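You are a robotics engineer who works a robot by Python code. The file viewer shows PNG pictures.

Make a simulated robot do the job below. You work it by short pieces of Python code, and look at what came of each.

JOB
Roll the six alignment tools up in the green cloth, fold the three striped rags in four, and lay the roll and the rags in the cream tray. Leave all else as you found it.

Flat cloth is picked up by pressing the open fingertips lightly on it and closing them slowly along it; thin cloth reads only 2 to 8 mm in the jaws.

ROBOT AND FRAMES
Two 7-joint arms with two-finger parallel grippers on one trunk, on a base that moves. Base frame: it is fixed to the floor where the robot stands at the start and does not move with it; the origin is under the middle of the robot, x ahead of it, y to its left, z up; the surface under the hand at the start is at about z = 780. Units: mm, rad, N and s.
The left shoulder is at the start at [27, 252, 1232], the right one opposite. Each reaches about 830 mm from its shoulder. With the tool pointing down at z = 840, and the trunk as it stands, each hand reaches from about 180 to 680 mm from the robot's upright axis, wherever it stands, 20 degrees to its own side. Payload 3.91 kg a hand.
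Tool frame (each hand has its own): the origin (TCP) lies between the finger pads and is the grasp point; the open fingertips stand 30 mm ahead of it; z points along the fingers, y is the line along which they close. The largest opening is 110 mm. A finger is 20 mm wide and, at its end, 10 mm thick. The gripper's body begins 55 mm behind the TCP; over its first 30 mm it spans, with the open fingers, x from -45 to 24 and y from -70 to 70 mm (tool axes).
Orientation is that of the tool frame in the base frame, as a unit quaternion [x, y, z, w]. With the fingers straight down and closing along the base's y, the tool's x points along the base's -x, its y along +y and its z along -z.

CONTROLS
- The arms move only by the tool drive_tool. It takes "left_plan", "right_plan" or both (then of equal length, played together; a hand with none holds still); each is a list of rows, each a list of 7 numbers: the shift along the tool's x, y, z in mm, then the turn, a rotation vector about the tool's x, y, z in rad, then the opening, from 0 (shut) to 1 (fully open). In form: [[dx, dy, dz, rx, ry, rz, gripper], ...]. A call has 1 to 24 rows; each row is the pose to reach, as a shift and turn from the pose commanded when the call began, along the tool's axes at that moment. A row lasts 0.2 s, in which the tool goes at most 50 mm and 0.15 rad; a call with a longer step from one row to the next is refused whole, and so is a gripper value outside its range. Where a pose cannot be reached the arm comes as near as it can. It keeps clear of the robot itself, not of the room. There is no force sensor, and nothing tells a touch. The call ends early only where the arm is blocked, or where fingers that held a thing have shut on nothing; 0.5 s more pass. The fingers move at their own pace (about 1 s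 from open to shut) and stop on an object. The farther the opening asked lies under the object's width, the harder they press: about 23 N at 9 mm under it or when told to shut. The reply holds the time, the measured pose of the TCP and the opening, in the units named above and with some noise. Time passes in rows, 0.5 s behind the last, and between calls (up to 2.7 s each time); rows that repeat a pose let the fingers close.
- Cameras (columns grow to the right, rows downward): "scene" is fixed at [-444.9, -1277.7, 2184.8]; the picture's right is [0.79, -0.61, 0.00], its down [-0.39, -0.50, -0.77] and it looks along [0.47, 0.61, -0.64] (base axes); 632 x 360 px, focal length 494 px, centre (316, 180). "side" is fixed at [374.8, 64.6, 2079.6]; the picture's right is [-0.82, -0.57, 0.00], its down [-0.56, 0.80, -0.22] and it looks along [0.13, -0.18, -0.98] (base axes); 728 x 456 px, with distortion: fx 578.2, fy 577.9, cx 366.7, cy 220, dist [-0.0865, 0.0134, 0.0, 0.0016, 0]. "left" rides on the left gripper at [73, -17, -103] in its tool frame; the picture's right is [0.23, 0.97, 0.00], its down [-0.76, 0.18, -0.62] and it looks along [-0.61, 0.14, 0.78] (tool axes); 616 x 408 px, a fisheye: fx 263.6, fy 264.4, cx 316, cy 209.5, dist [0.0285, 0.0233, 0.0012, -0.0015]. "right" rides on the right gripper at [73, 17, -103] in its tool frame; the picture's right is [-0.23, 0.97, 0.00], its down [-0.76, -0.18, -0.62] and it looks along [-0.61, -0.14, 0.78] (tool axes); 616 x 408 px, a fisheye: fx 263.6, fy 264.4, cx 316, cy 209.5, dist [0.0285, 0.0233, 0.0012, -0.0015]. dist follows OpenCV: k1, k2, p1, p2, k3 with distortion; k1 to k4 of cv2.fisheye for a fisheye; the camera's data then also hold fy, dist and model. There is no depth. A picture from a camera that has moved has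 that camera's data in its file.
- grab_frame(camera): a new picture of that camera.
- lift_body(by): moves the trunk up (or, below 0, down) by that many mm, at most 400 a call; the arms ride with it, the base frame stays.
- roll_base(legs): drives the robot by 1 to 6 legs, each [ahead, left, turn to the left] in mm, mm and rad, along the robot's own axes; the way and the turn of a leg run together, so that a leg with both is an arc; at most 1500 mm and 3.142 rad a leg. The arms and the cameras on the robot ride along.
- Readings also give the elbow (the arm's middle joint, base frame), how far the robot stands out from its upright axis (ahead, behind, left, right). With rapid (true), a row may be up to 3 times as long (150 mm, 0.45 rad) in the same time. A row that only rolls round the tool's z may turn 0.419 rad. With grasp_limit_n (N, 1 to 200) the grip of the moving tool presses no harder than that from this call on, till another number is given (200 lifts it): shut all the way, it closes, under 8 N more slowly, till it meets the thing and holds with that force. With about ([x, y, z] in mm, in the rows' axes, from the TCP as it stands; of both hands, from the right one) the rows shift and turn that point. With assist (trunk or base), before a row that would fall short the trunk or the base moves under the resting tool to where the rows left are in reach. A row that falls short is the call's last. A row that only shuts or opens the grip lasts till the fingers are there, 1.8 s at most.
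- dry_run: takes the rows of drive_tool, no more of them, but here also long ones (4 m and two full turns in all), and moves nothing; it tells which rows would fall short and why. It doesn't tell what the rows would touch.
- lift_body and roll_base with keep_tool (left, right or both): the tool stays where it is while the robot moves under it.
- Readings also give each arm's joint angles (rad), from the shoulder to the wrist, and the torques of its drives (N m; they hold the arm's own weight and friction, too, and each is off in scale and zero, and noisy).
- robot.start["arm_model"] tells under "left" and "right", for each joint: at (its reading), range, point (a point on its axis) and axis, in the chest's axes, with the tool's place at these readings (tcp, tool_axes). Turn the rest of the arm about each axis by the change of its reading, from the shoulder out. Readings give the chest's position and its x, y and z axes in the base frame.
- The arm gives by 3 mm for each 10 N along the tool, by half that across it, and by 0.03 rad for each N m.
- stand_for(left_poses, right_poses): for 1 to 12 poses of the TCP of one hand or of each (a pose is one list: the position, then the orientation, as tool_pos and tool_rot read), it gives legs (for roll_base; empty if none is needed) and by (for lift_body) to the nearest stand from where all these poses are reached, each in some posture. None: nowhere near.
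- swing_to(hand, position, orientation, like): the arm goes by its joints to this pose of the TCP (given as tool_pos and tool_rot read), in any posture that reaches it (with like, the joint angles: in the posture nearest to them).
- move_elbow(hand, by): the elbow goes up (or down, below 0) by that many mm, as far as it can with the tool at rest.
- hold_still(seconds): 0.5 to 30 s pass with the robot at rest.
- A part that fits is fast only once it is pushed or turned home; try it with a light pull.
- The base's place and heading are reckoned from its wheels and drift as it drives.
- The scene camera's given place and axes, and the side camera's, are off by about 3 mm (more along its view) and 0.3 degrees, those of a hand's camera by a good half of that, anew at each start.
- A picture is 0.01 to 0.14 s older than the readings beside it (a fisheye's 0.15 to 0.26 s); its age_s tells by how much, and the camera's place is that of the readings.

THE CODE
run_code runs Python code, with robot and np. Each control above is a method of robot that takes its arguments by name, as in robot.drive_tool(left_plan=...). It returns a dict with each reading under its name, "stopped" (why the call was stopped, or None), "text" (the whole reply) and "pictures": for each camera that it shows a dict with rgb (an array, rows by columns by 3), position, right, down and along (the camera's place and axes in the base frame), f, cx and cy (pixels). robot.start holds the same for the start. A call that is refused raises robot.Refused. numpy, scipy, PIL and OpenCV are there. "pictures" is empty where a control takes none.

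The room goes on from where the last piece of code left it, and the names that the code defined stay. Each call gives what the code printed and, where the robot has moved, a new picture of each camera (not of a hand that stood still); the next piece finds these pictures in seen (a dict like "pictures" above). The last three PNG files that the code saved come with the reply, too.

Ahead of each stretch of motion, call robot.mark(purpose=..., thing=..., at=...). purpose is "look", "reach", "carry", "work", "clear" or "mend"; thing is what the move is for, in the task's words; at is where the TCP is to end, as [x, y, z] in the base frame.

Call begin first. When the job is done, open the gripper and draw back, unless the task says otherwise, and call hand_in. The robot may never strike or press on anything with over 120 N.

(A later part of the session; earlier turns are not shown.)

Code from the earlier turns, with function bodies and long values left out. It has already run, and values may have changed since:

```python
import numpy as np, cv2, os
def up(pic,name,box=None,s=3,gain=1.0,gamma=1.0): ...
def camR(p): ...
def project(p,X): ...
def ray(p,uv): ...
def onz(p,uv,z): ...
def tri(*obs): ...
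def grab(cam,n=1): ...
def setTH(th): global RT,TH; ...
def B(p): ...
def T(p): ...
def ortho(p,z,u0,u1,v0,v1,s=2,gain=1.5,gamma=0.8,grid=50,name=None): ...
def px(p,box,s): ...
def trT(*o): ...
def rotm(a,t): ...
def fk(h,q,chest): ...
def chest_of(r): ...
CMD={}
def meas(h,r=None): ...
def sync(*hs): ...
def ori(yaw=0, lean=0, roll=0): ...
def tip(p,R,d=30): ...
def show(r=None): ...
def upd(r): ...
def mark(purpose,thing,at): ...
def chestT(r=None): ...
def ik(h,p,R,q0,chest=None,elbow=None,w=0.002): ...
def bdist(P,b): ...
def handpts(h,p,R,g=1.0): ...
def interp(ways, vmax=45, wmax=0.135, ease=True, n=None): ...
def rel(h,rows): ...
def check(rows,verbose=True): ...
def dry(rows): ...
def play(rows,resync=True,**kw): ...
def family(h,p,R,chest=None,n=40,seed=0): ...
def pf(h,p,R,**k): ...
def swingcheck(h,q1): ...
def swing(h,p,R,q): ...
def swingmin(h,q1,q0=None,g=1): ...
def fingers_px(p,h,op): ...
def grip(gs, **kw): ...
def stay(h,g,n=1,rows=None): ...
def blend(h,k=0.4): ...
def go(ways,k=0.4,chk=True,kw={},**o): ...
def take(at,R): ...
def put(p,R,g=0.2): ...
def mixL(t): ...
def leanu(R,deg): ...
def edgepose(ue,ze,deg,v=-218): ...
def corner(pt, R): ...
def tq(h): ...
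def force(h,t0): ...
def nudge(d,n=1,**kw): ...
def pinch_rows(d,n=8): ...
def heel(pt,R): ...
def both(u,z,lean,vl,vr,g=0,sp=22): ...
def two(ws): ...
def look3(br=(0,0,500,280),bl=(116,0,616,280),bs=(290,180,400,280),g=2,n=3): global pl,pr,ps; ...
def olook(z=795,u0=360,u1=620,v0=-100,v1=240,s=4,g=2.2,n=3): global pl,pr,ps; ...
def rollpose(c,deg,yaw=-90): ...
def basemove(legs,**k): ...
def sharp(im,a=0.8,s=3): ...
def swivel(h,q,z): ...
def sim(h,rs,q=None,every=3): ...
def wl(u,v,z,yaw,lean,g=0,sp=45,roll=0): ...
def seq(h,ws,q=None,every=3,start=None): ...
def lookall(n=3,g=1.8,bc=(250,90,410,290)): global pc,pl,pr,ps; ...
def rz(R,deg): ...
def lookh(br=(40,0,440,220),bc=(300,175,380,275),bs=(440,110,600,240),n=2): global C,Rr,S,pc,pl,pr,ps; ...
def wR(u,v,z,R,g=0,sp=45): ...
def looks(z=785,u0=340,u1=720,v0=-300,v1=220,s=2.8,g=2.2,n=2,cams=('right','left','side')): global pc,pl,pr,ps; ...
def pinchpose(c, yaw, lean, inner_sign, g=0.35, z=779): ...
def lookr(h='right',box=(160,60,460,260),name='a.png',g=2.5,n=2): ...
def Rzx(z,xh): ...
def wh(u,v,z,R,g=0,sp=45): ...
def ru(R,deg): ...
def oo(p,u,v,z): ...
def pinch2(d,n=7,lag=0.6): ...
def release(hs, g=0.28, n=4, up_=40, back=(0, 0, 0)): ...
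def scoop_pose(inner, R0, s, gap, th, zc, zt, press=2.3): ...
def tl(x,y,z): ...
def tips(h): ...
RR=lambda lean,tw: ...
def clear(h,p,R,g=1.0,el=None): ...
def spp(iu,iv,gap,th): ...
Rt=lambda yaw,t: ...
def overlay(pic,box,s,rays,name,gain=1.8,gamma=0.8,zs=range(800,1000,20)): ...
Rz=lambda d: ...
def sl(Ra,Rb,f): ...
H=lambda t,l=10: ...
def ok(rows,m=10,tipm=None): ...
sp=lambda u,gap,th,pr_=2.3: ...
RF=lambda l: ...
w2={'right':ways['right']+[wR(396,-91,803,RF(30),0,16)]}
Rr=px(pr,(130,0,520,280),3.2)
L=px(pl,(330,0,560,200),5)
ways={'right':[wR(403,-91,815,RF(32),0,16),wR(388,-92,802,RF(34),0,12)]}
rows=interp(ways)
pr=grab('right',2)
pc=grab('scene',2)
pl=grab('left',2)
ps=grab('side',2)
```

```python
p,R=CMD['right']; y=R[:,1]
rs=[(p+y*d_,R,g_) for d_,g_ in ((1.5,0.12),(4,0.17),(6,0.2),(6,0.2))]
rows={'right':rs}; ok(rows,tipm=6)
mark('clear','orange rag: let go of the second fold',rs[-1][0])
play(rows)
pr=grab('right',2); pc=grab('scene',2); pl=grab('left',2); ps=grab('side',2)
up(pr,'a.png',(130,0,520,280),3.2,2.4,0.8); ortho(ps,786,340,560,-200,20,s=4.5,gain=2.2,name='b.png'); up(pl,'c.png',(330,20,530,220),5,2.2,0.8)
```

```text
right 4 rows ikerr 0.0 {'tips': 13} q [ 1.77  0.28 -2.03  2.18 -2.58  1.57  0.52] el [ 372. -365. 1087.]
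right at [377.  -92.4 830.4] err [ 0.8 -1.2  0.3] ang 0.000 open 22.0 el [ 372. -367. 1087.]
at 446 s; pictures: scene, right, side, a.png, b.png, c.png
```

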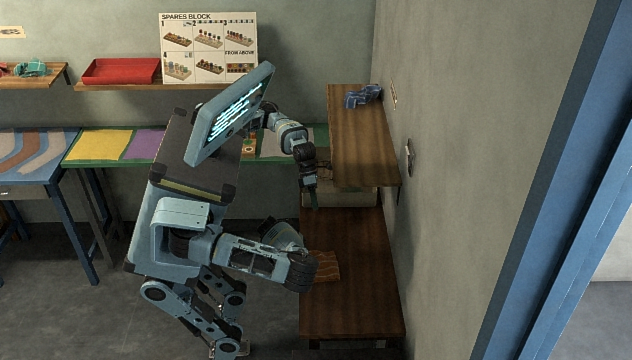

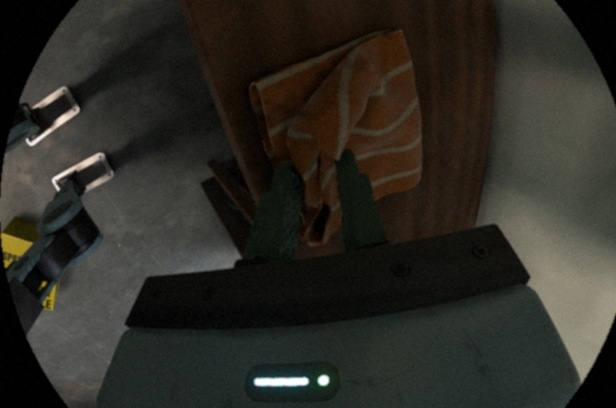

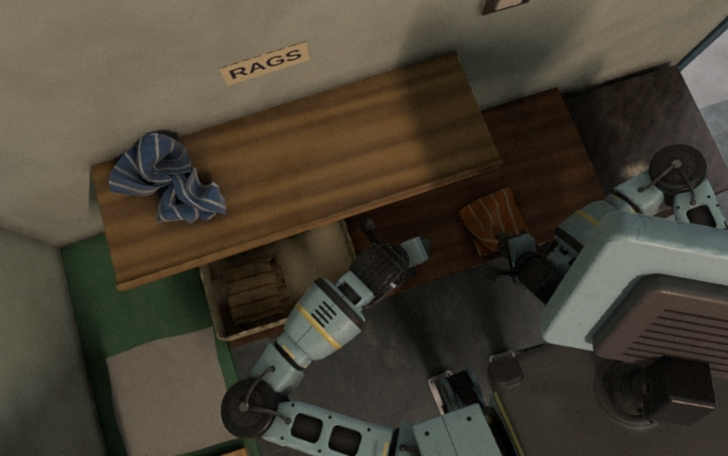

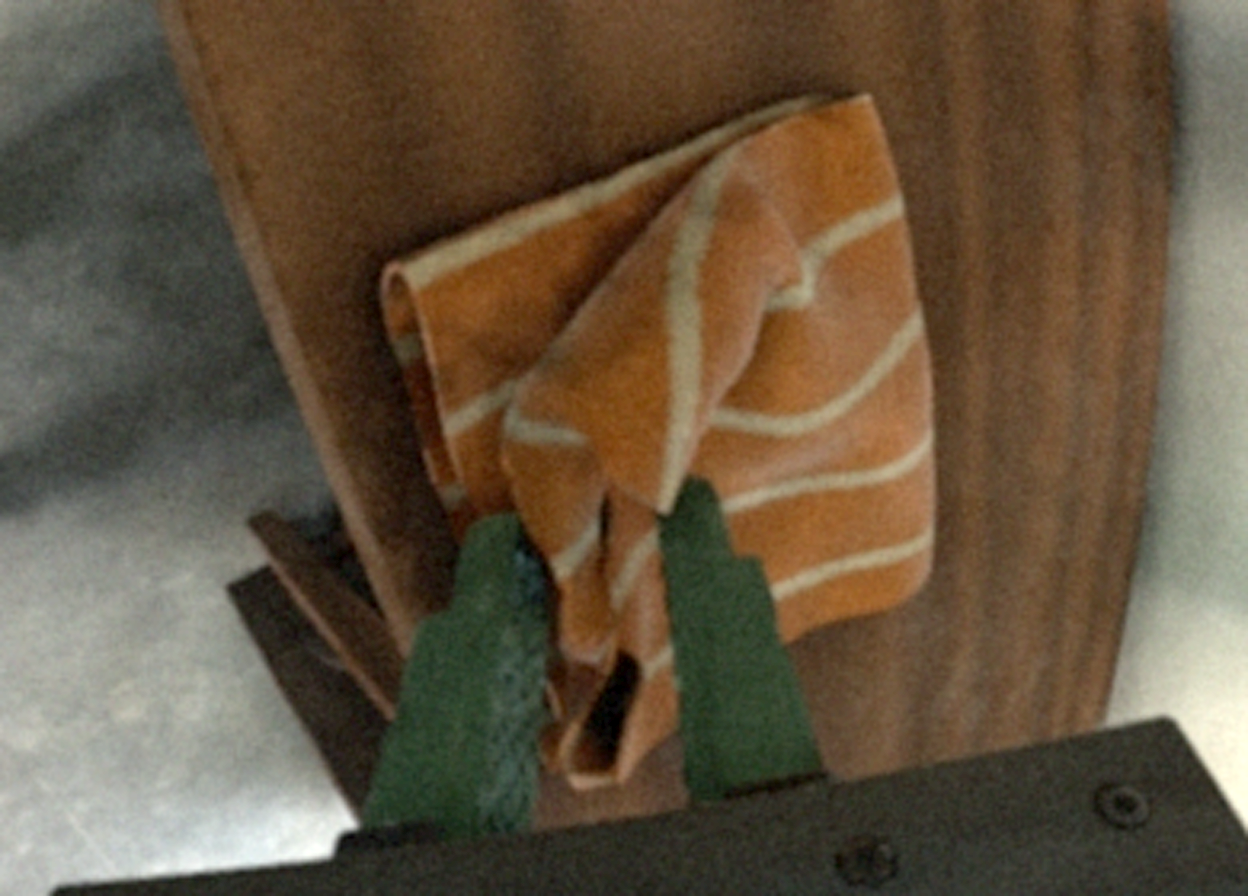

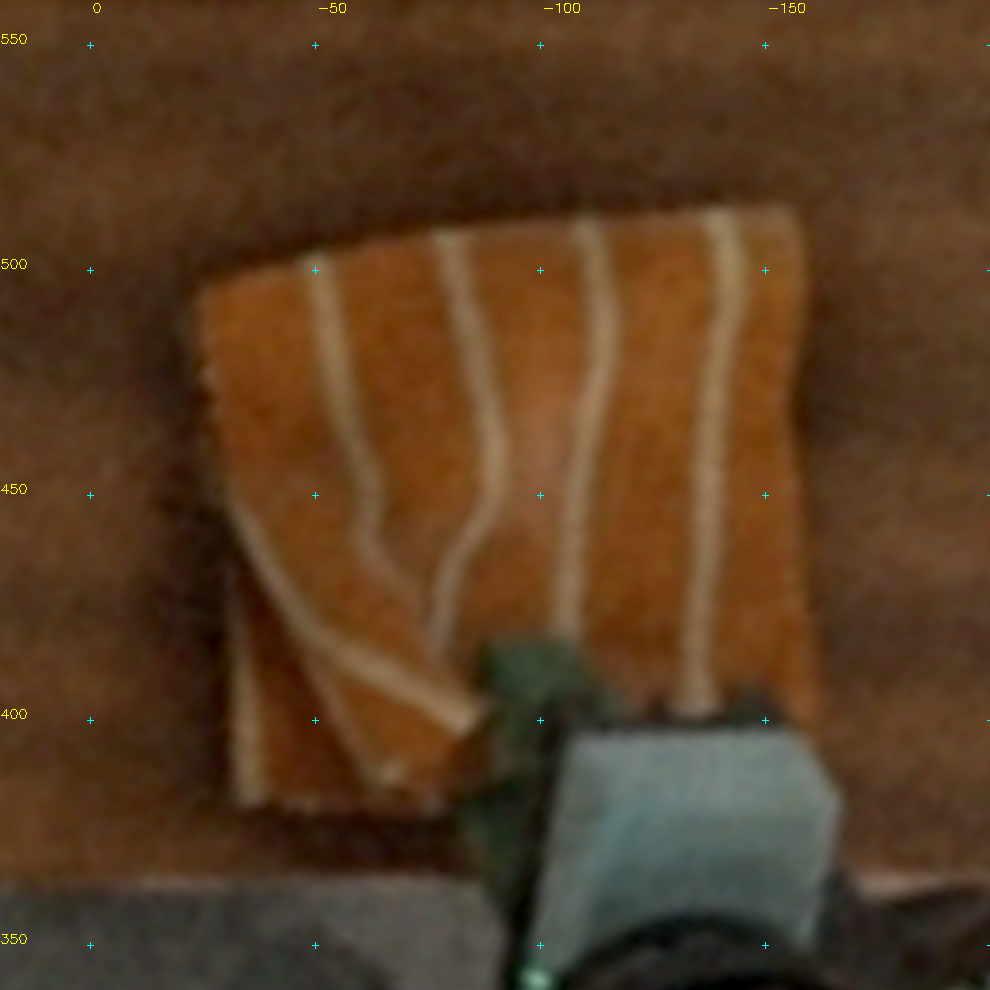

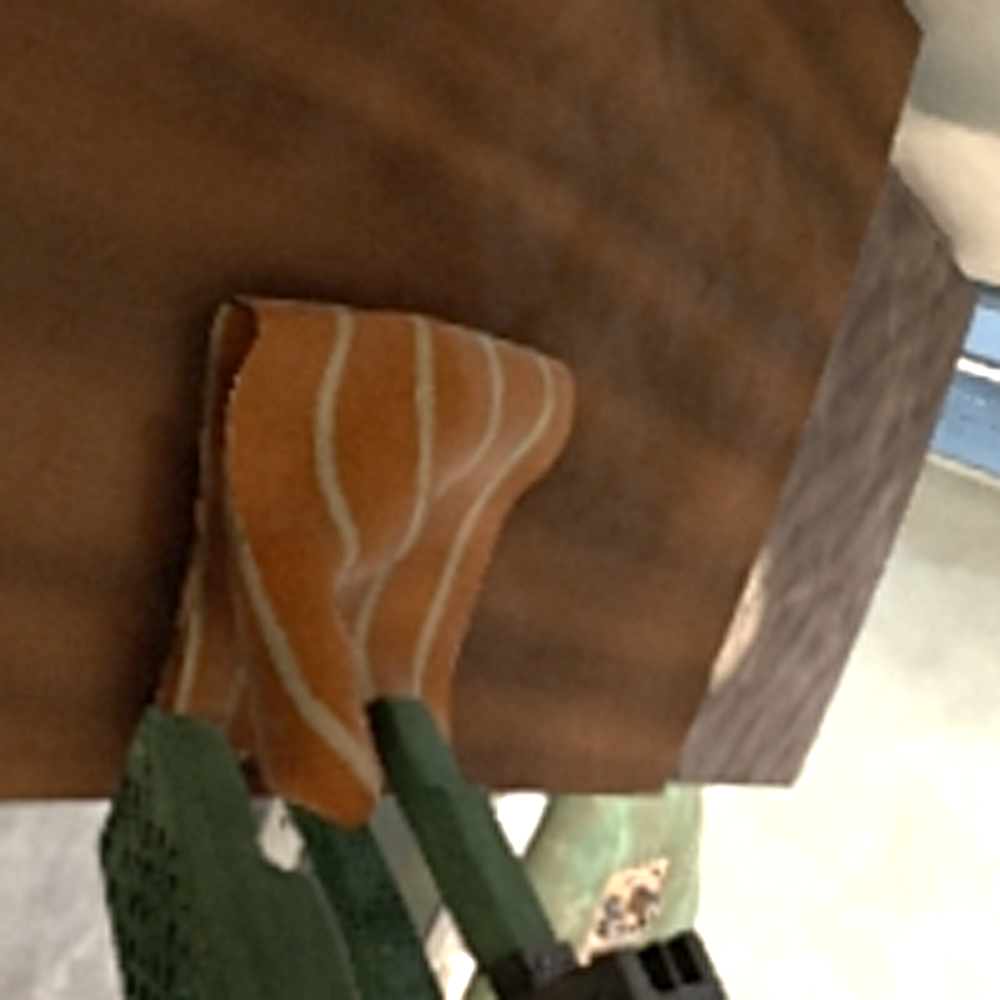

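```python
def upf(u,v,z,l,g,sp):   # lower edge of the wall-side finger's pad
    R=RF(l); return (tip(np.array([u,v,z])-R[:,1]*55*g,R),R,g,sp)
p,R=CMD['right']; print((p+30*R[:,2]+11*R[:,1]).round(1))
ways={'right':[upf(404,-88,813,22,0.33,10),upf(400,-62,808,17,0.36,12),upf(394,-32,801,15,0.36,12),upf(392,-14,806,15,0.36,14),upf(395,-10,840,15,0.3,25),upf(420,-70,880,15,0.3,35)]}
rows=interp(ways); ok(rows,tipm=6)
mark('mend','orange rag: stroke the curled side flat',rows['right'][-1][0])
play(rows)
pr=grab('right',2); pc=grab('scene',2); pl=grab('left',2); ps=grab('side',2)
up(pr,'a.png',(130,0,520,280),3.2,2.4,0.8); ortho(ps,786,340,560,-200,20,s=4.5,gain=2.2,name='b.png'); up(pl,'c.png',(330,20,530,220),5,2.2,0.8)
```

```text
[402.9 -92.4 811.7]
right 13 rows ikerr 0.0 {'tips': 13} q [ 1.89  0.32 -1.74  2.07 -2.    1.5   0.22] el [ 378. -374. 1133.]
right at [395.6 -68.7 904.9] err [-0.7  1.3  0.2] ang 0.006 open 33.1 el [ 378. -373. 1135.]
at 449 s; pictures: scene, right, side, a.png, b.png, c.png
```

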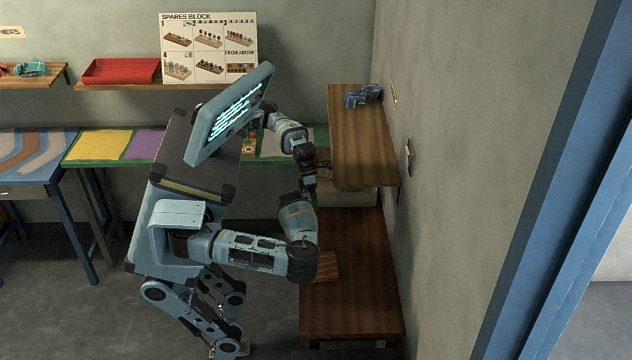

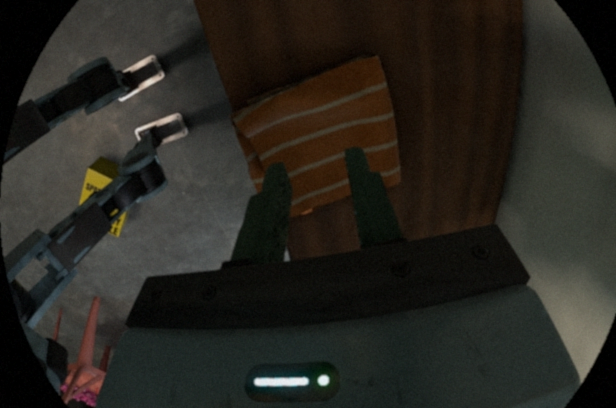

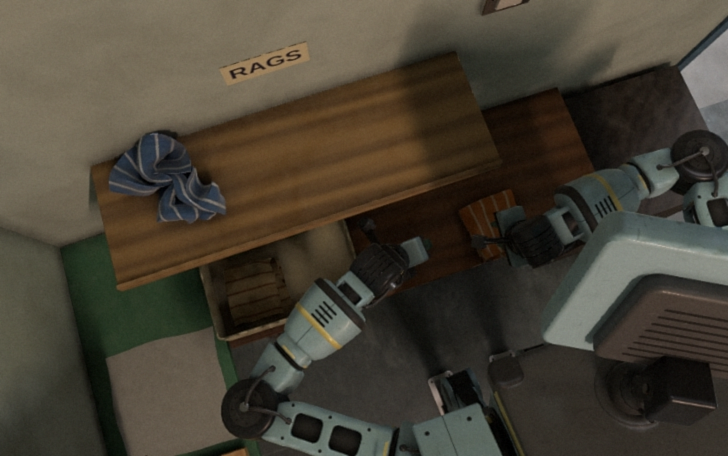

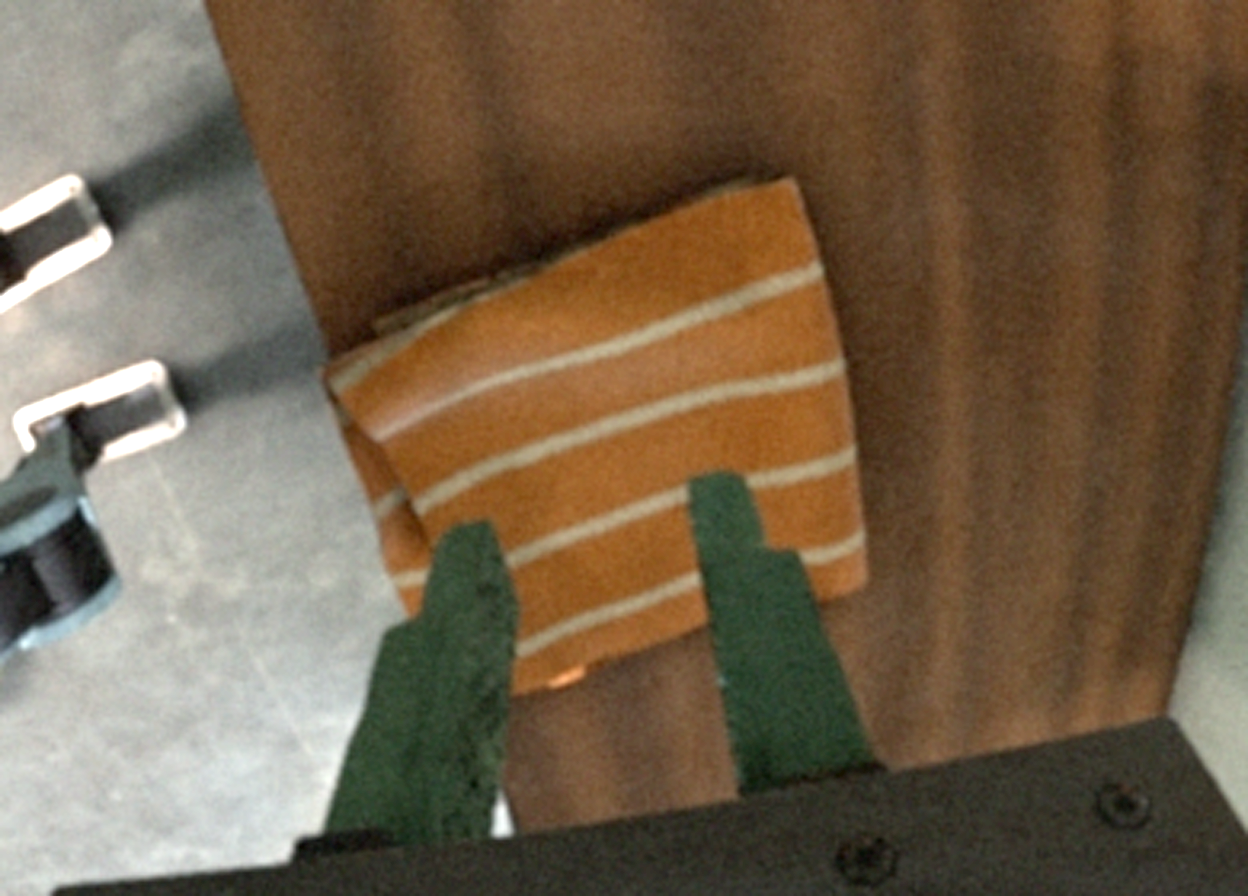

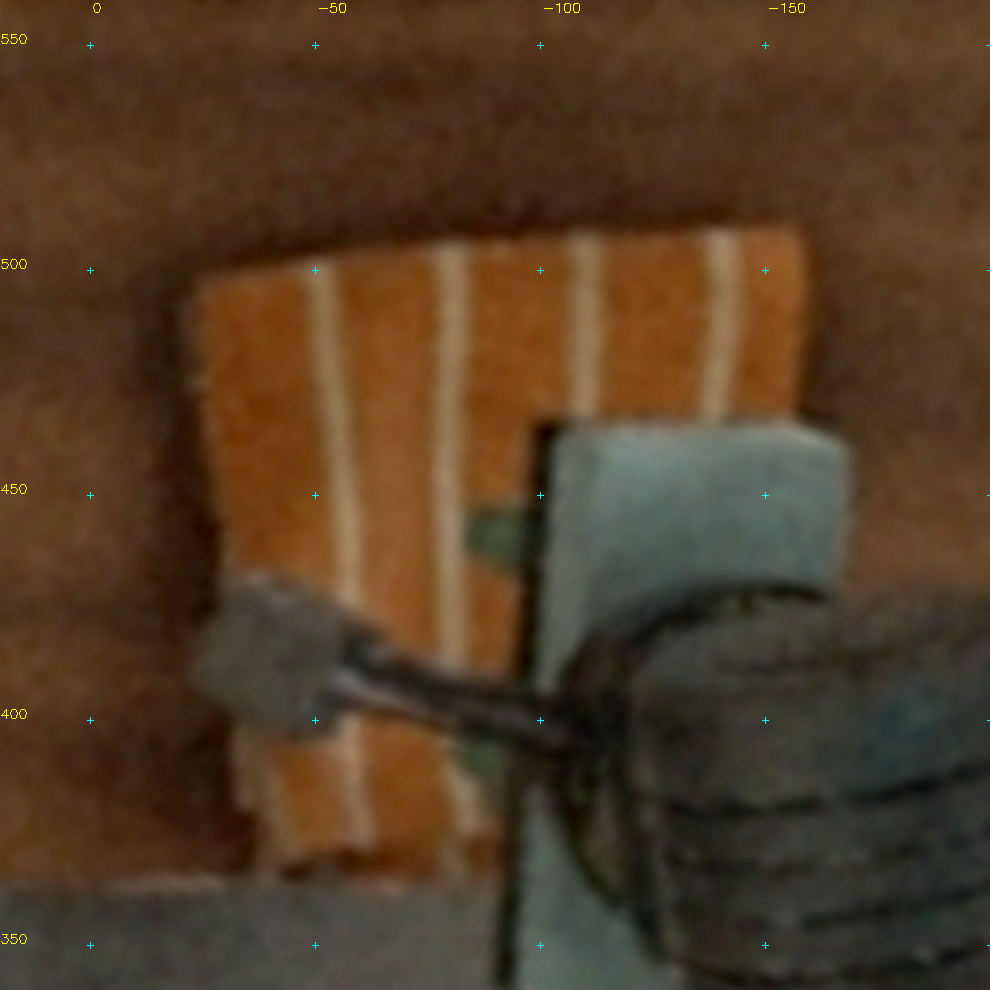

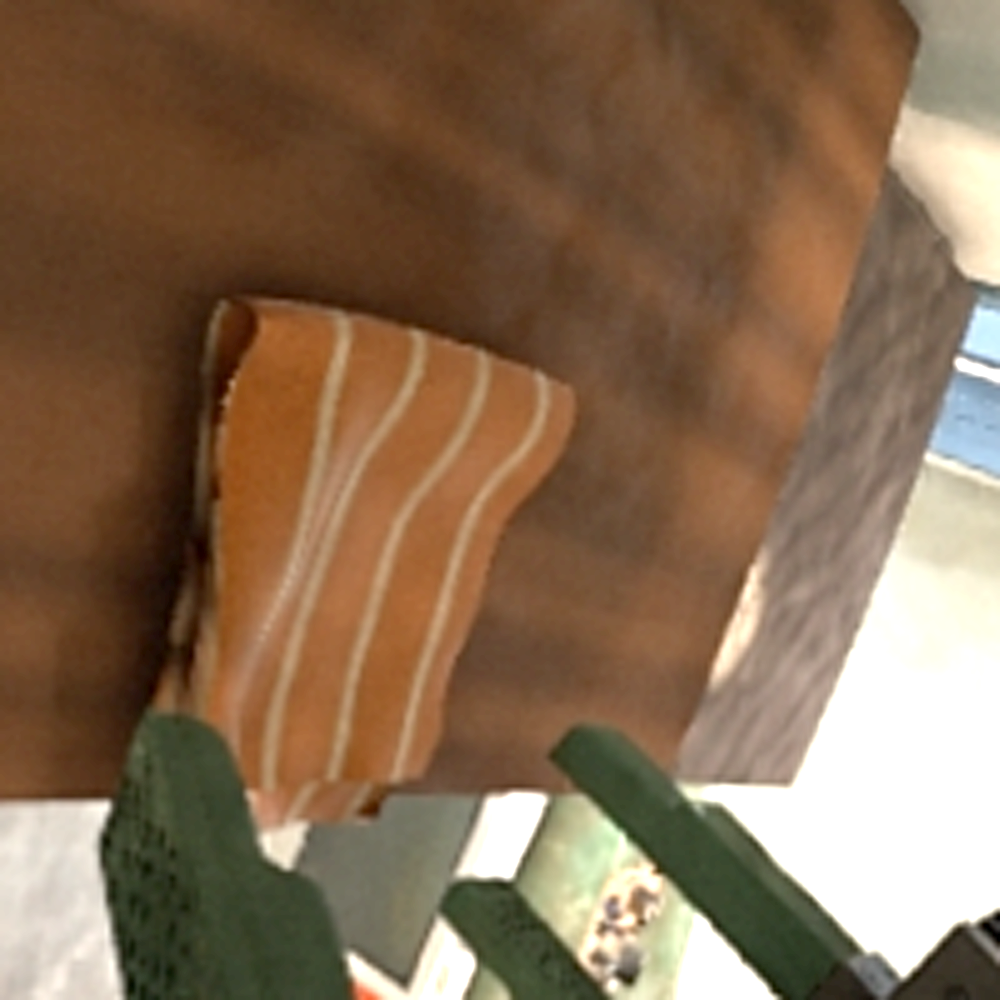

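```python
sync()
RP=ori(0,0)
a=scoop_pose((438,-66),RP,1,52,-2.8,782,779.3,-42)
RPK=leanu(ori(70,0),15)
ways={'left':[wR(428,70,880,H(-22,8),0.45,35),wR(435,0,850,H(-8,3),0.47,35),(a[0],a[1],a[2],25)],
      'right':[wR(420,-170,900,RF(15),0.3,45),wR(440,-270,925,sl(RF(15),RPK,0.6),0.3,45),wR(450,-320,940,RPK,0.3,35)]}
rows=interp(ways); ok(rows,tipm=20)
mark('reach','orange rag: folded packet',rows['left'][-1][0])
play(rows)
looks(790,340,540,-190,20,s=4.5,g=2.2,cams=('left','side','scene'))
```

```text
left 8 rows ikerr 0.0 {'shelf': 23, 'lip': 23, 'tips': 41} q [ 1.62  0.28 -1.51  1.71 -1.92  1.52  1.42] el [ 363.  270. 1053.]
right 8 rows ikerr 0.0 {} q [ 2.04  1.1  -1.69  2.22 -1.83  1.39 -0.08] el [ 231. -582. 1174.]
left at [438.  -38.8 854.1] err [ 0.  -0.2  1.1] ang 0.007 open 52.2 el [ 363.  271. 1051.]
right at [ 441.9 -320.9  969.6] err [-0.3 -0.9  0.6] ang 0.005 open 33.1 el [ 229. -582. 1171.]
at 451 s; pictures: scene, right, left, side, a.png, b.png, c.png
```

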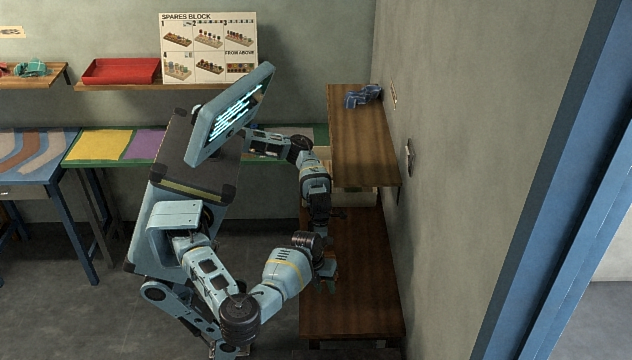

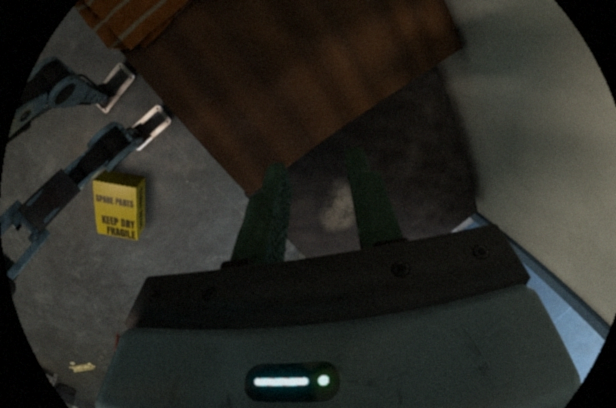

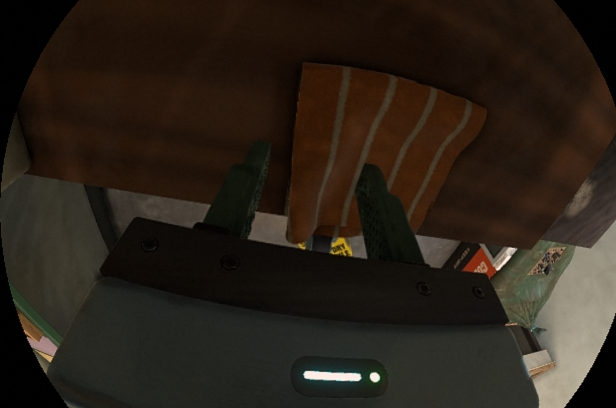

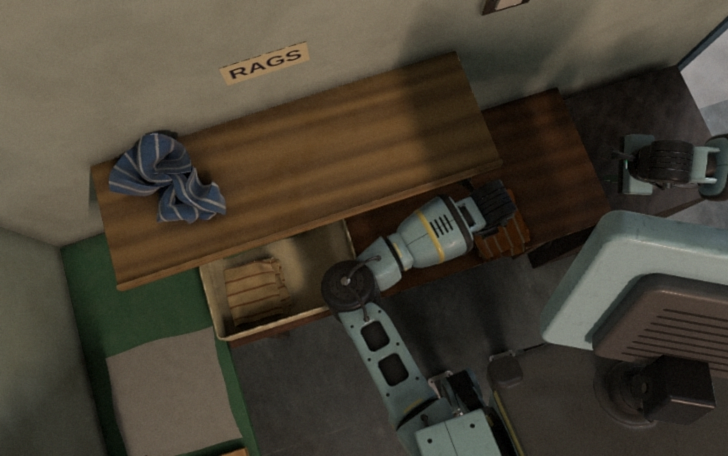

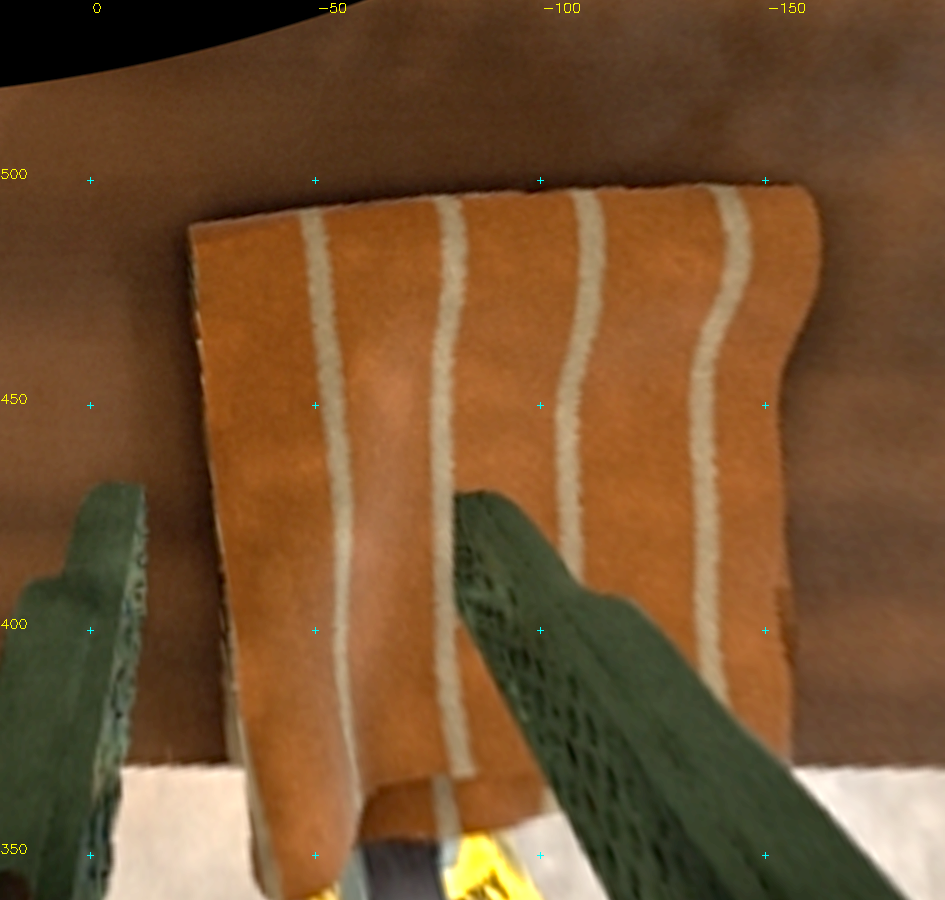

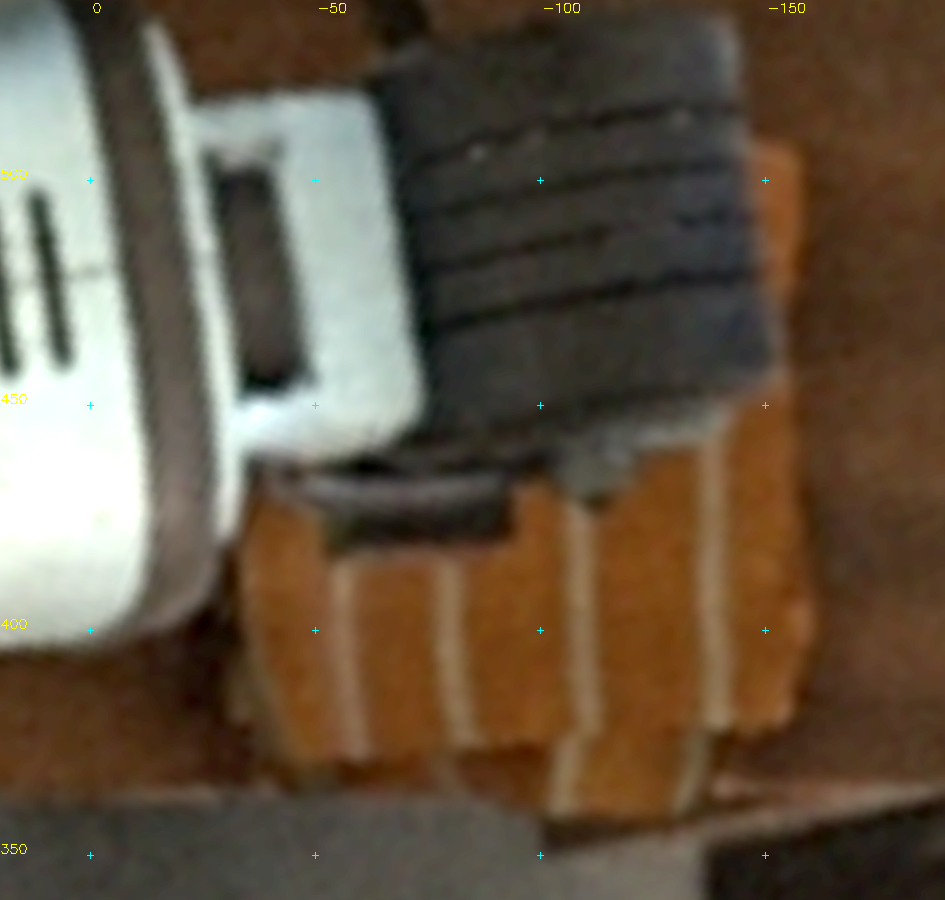

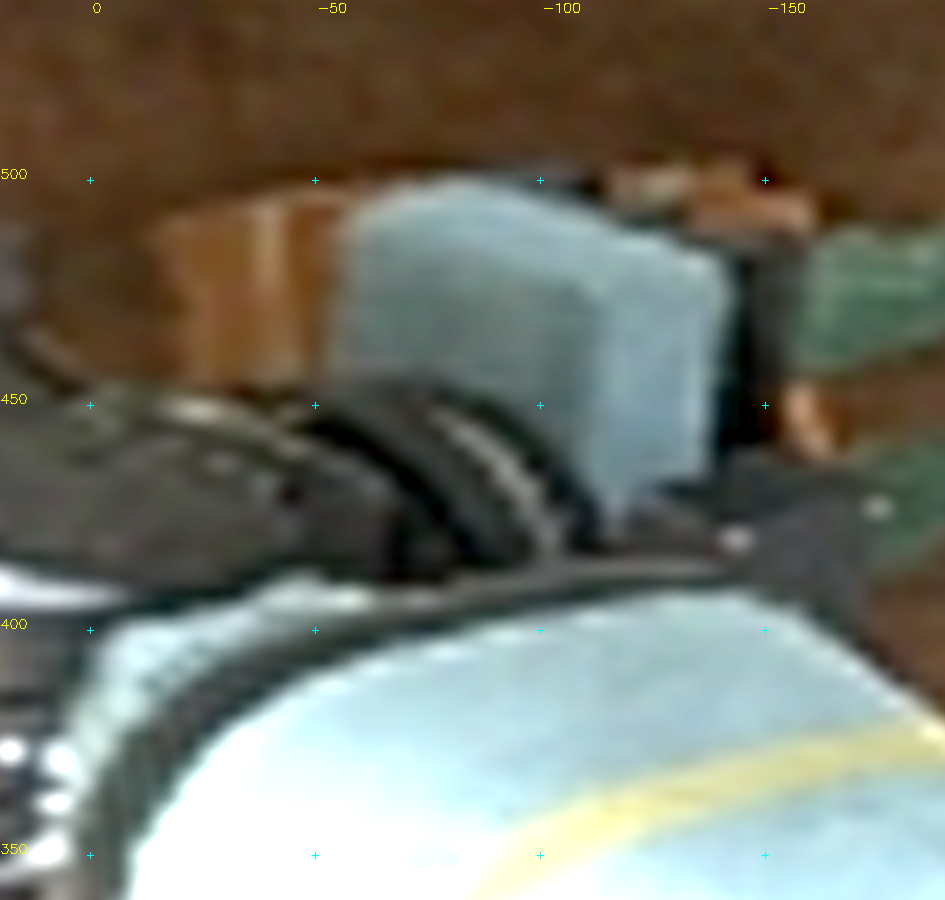

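```python
RP=ori(4,0); inn=(441,-67)
sp=lambda gap,th,pr_=2.8: scoop_pose(inn,RP,1,gap,th,782,779.3,pr_)
a=sp(51,-2.8,-12)
rs=interp({'left':[(a[0],a[1],a[2],18)]})['left']+[sp(51,-2.8,-4),sp(51,-2.8,1),sp(51,-2.8)]
gaps=[47,43,39,35,31,27,23,18,12,6,0,0,0]; gl=[49,45,41,37,33,29,25,20.5,15,10,7,6,6]; ths=[-2.8,-2.8,-2.8,-2.2,-0.5,3,7,10,12,14,15,15,15]
sc=[sp(g_,t_)[:2]+(g/110,) for g,t_,g_ in zip(gaps,ths,gl)]
pe,Re,_=sc[-1]
lift=[(pe+np.array([0,1,5]),Re,0),(pe+np.array([0,3,17]),Re,0),(pe+np.array([0,5,32]),Re,0)]
rows={'left':rs+sc+lift}; ok(rows); print(len(rows['left']))
mark('reach','orange rag: folded packet',pe)
play(rows)
pr=grab('right',2); pc=grab('scene',2); pl=grab('left',2); ps=grab('side',2)
up(pl,'a.png',(200,20,530,280),3.6,2.4,0.8); ortho(ps,790,340,540,-190,20,s=4.5,gain=2.2,name='b.png'); up(pr,'c.png',(50,0,250,100),6,2.4,0.8)
```

```text
left 21 rows ikerr 0.0 {'shelf': 27, 'lip': 27, 'tips': -4} q [ 1.66  0.02 -1.59  1.42 -1.91  1.76  1.49] el [ 372.  182. 1060.]
21
left at [441.5 -66.6 843.6] err [0.2 0.3 0.1] ang 0.007 open 3.1 el [ 373.  183. 1062.]
at 458 s; pictures: scene, left, side, a.png, b.png, c.png
```

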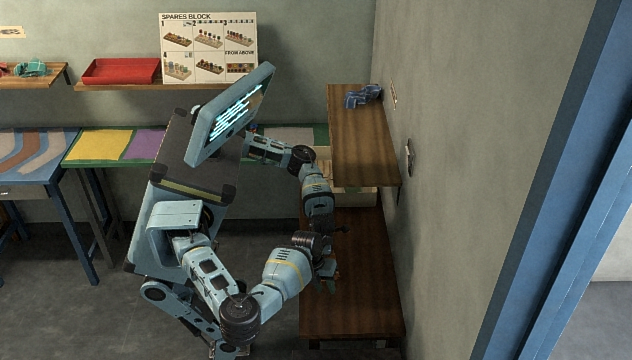

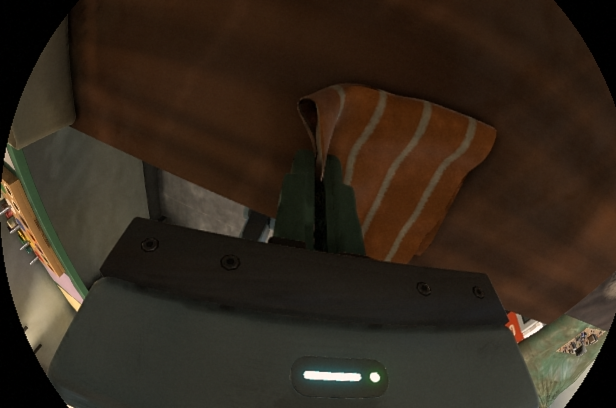

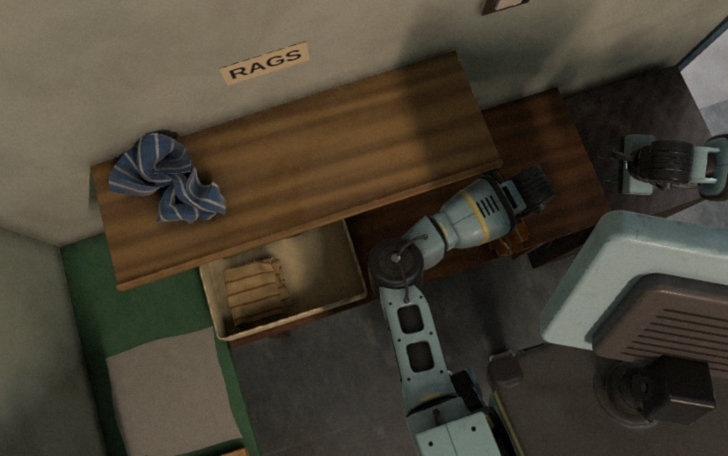

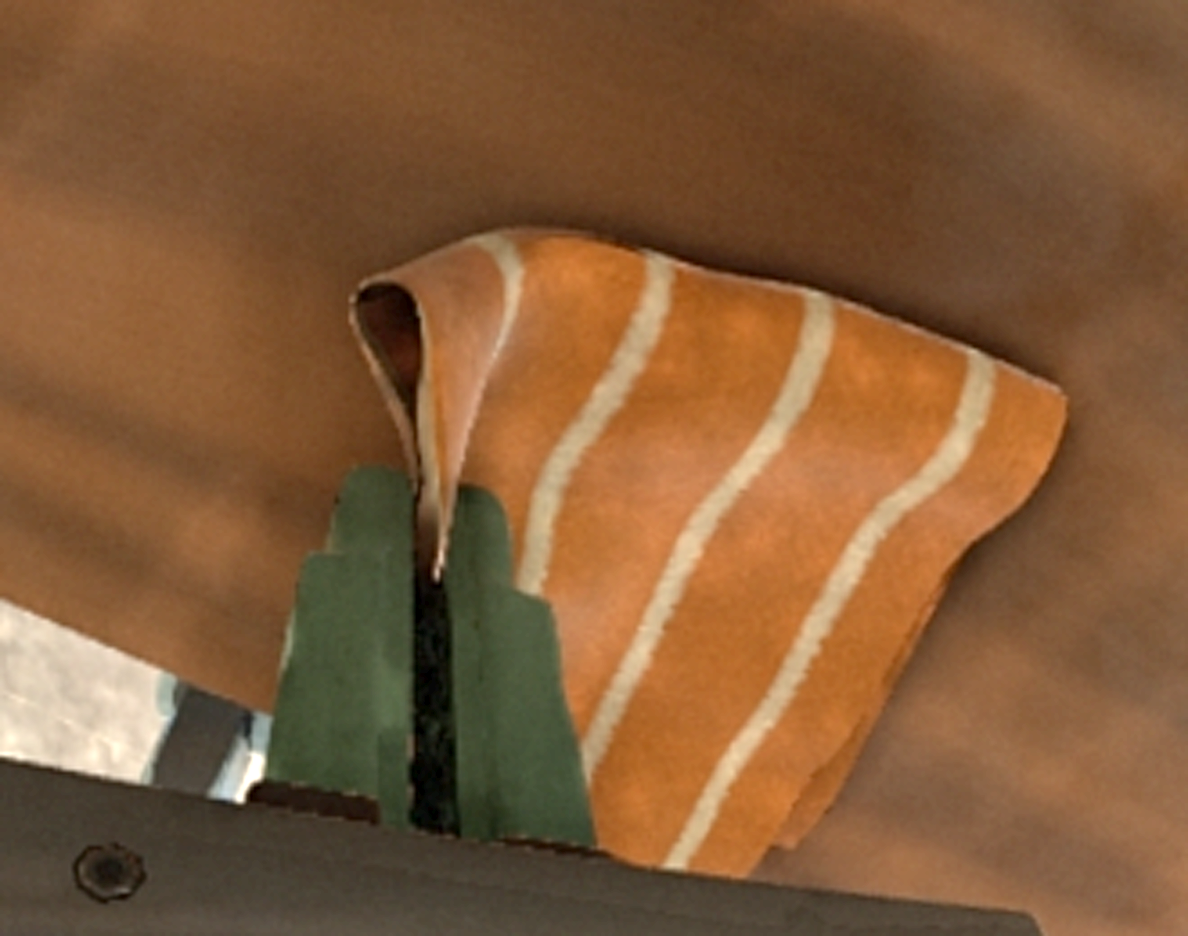

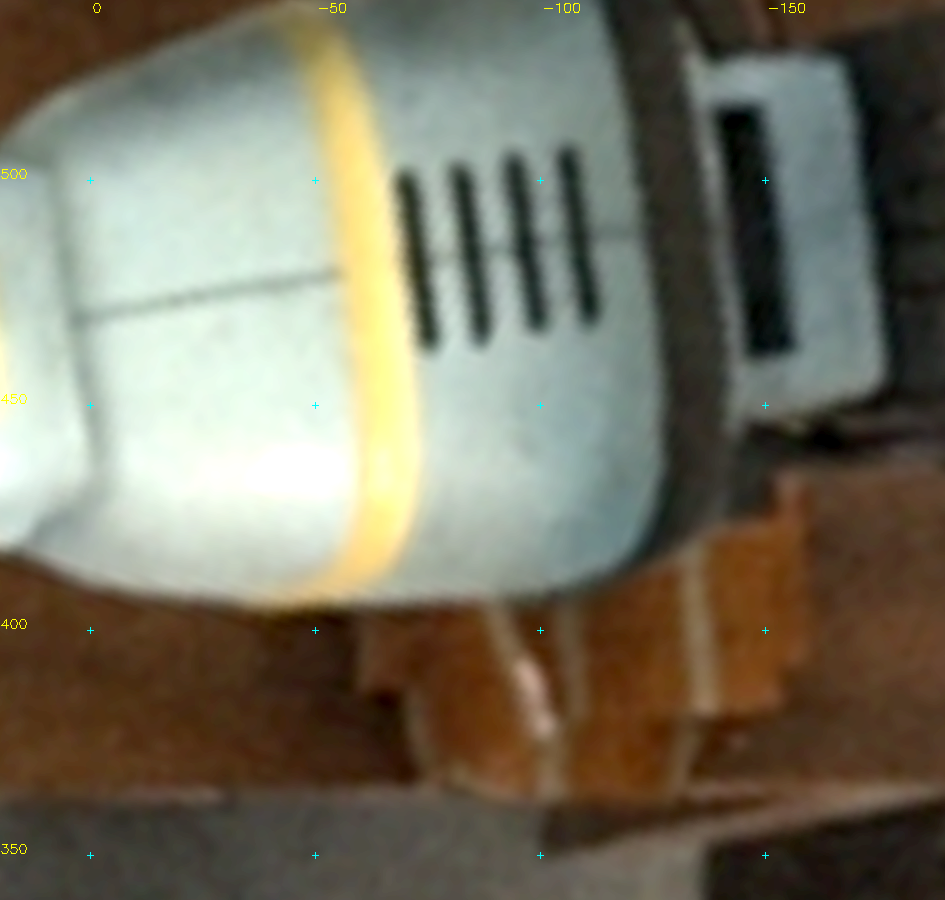

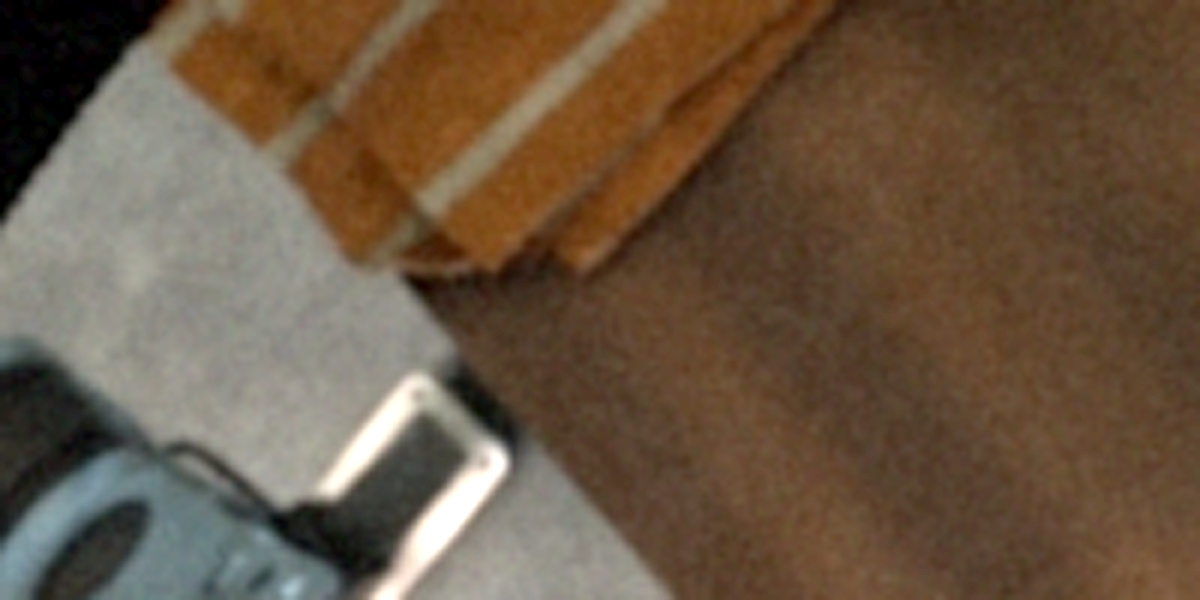

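```python
pl=grab('left',6)
up(pl,'a.png',(275,80,365,200),10,3.0,0.7); up(pc,'b.png',(295,215,365,300),12,1.8,0.8)
p,R=meas('left')
for x,z in ((10,30),(10,20),(10,10),(10,0),(-10,30),(-10,20),(-10,10)):
    print(x,z,((project(pl,B(p+R@np.array([x,0,z])))[0]-[275,80]+.5)*10).round())
```

```text
10 30 [440. 731.]
10 20 [442. 815.]
10 10 [444. 910.]
10 0 [ 447. 1018.]
-10 30 [ 363. 1025.]
-10 20 [ 361. 1120.]
-10 10 [ 358. 1226.]
at 463 s; pictures: a.png, b.png
```

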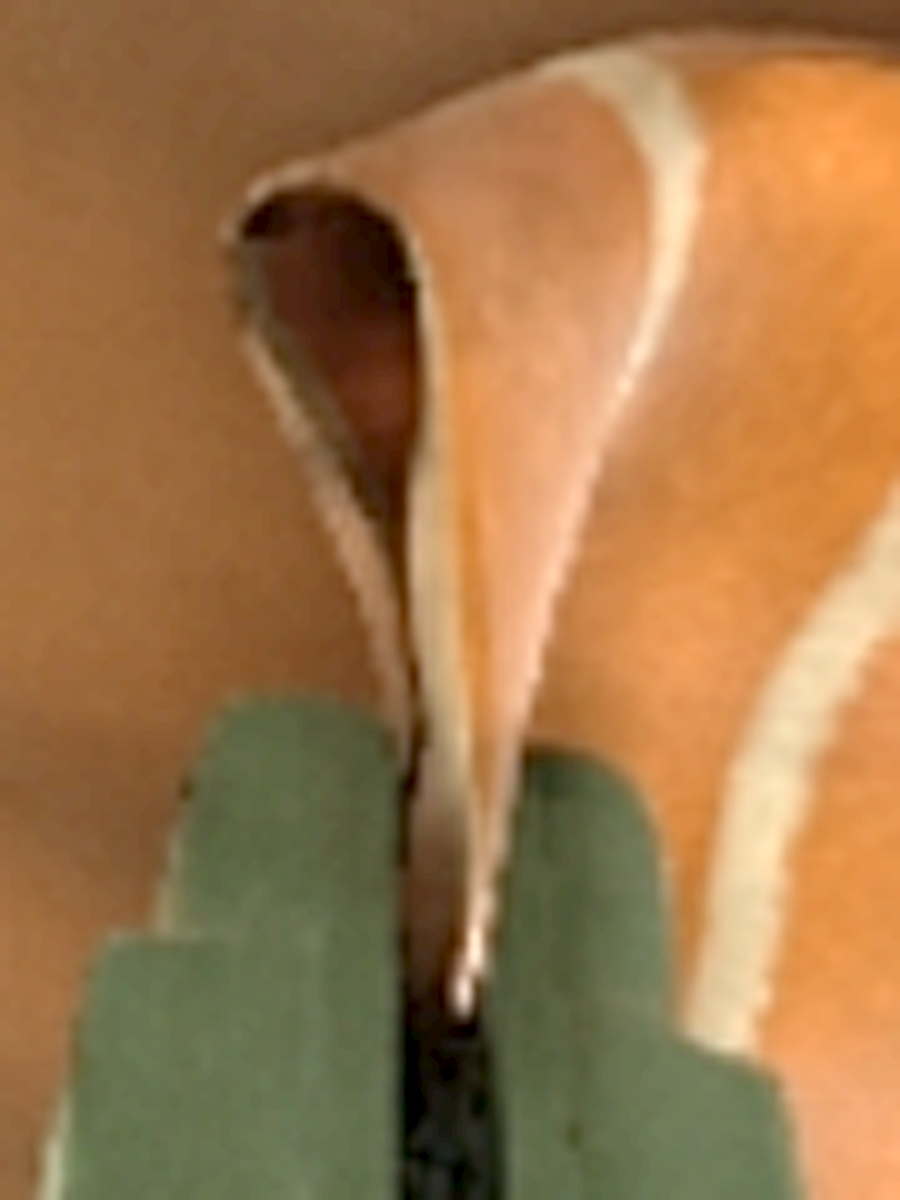

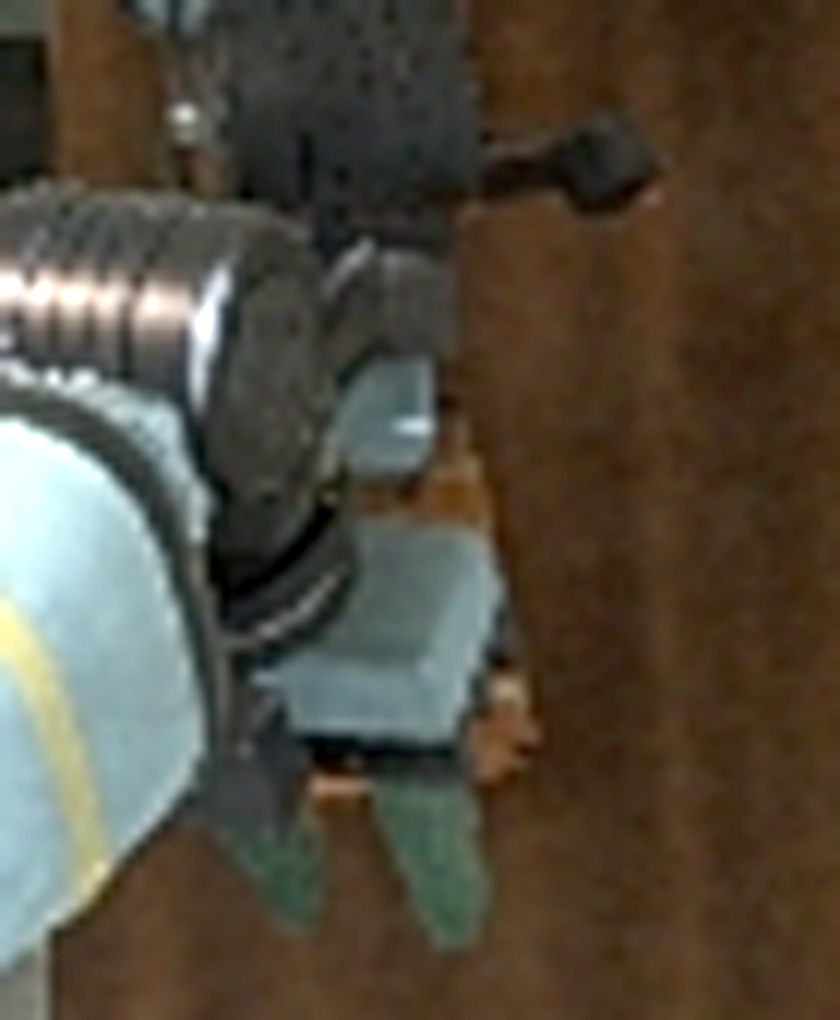

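```python
print(tips('left').round(1))
ways={'left':[wR(442,-62,830,ru(ori(4,2),9),0,12),wR(442,-63,848,ru(ori(4,4),2),0,12)]}
rows=interp(ways); ok(rows)
mark('carry','orange rag: lift the folded packet',rows['left'][-1][0])
play(rows)
pr=grab('right',2); pc=grab('scene',2); pl=grab('left',3); ps=grab('side',2)
up(pl,'a.png',(240,40,480,260),5,2.6,0.75); ortho(ps,790,340,540,-190,20,s=4.5,gain=2.2,name='b.png'); up(pr,'c.png',(50,0,250,100),6,2.4,0.8)
```

```text
[441.1 -58.9 814.6]
left 4 rows ikerr 0.0 {'shelf': 15, 'lip': 15, 'tips': 38} q [ 1.68  0.17 -1.52  1.67 -1.94  1.63  1.56] el [ 375.  233. 1068.]
left at [440.1 -64.4 877.7] err [ 0.2 -0.3 -0.2] ang 0.010 open 3.1 el [ 375.  232. 1068.]
at 467 s; pictures: scene, left, side, a.png, b.png, c.png
```

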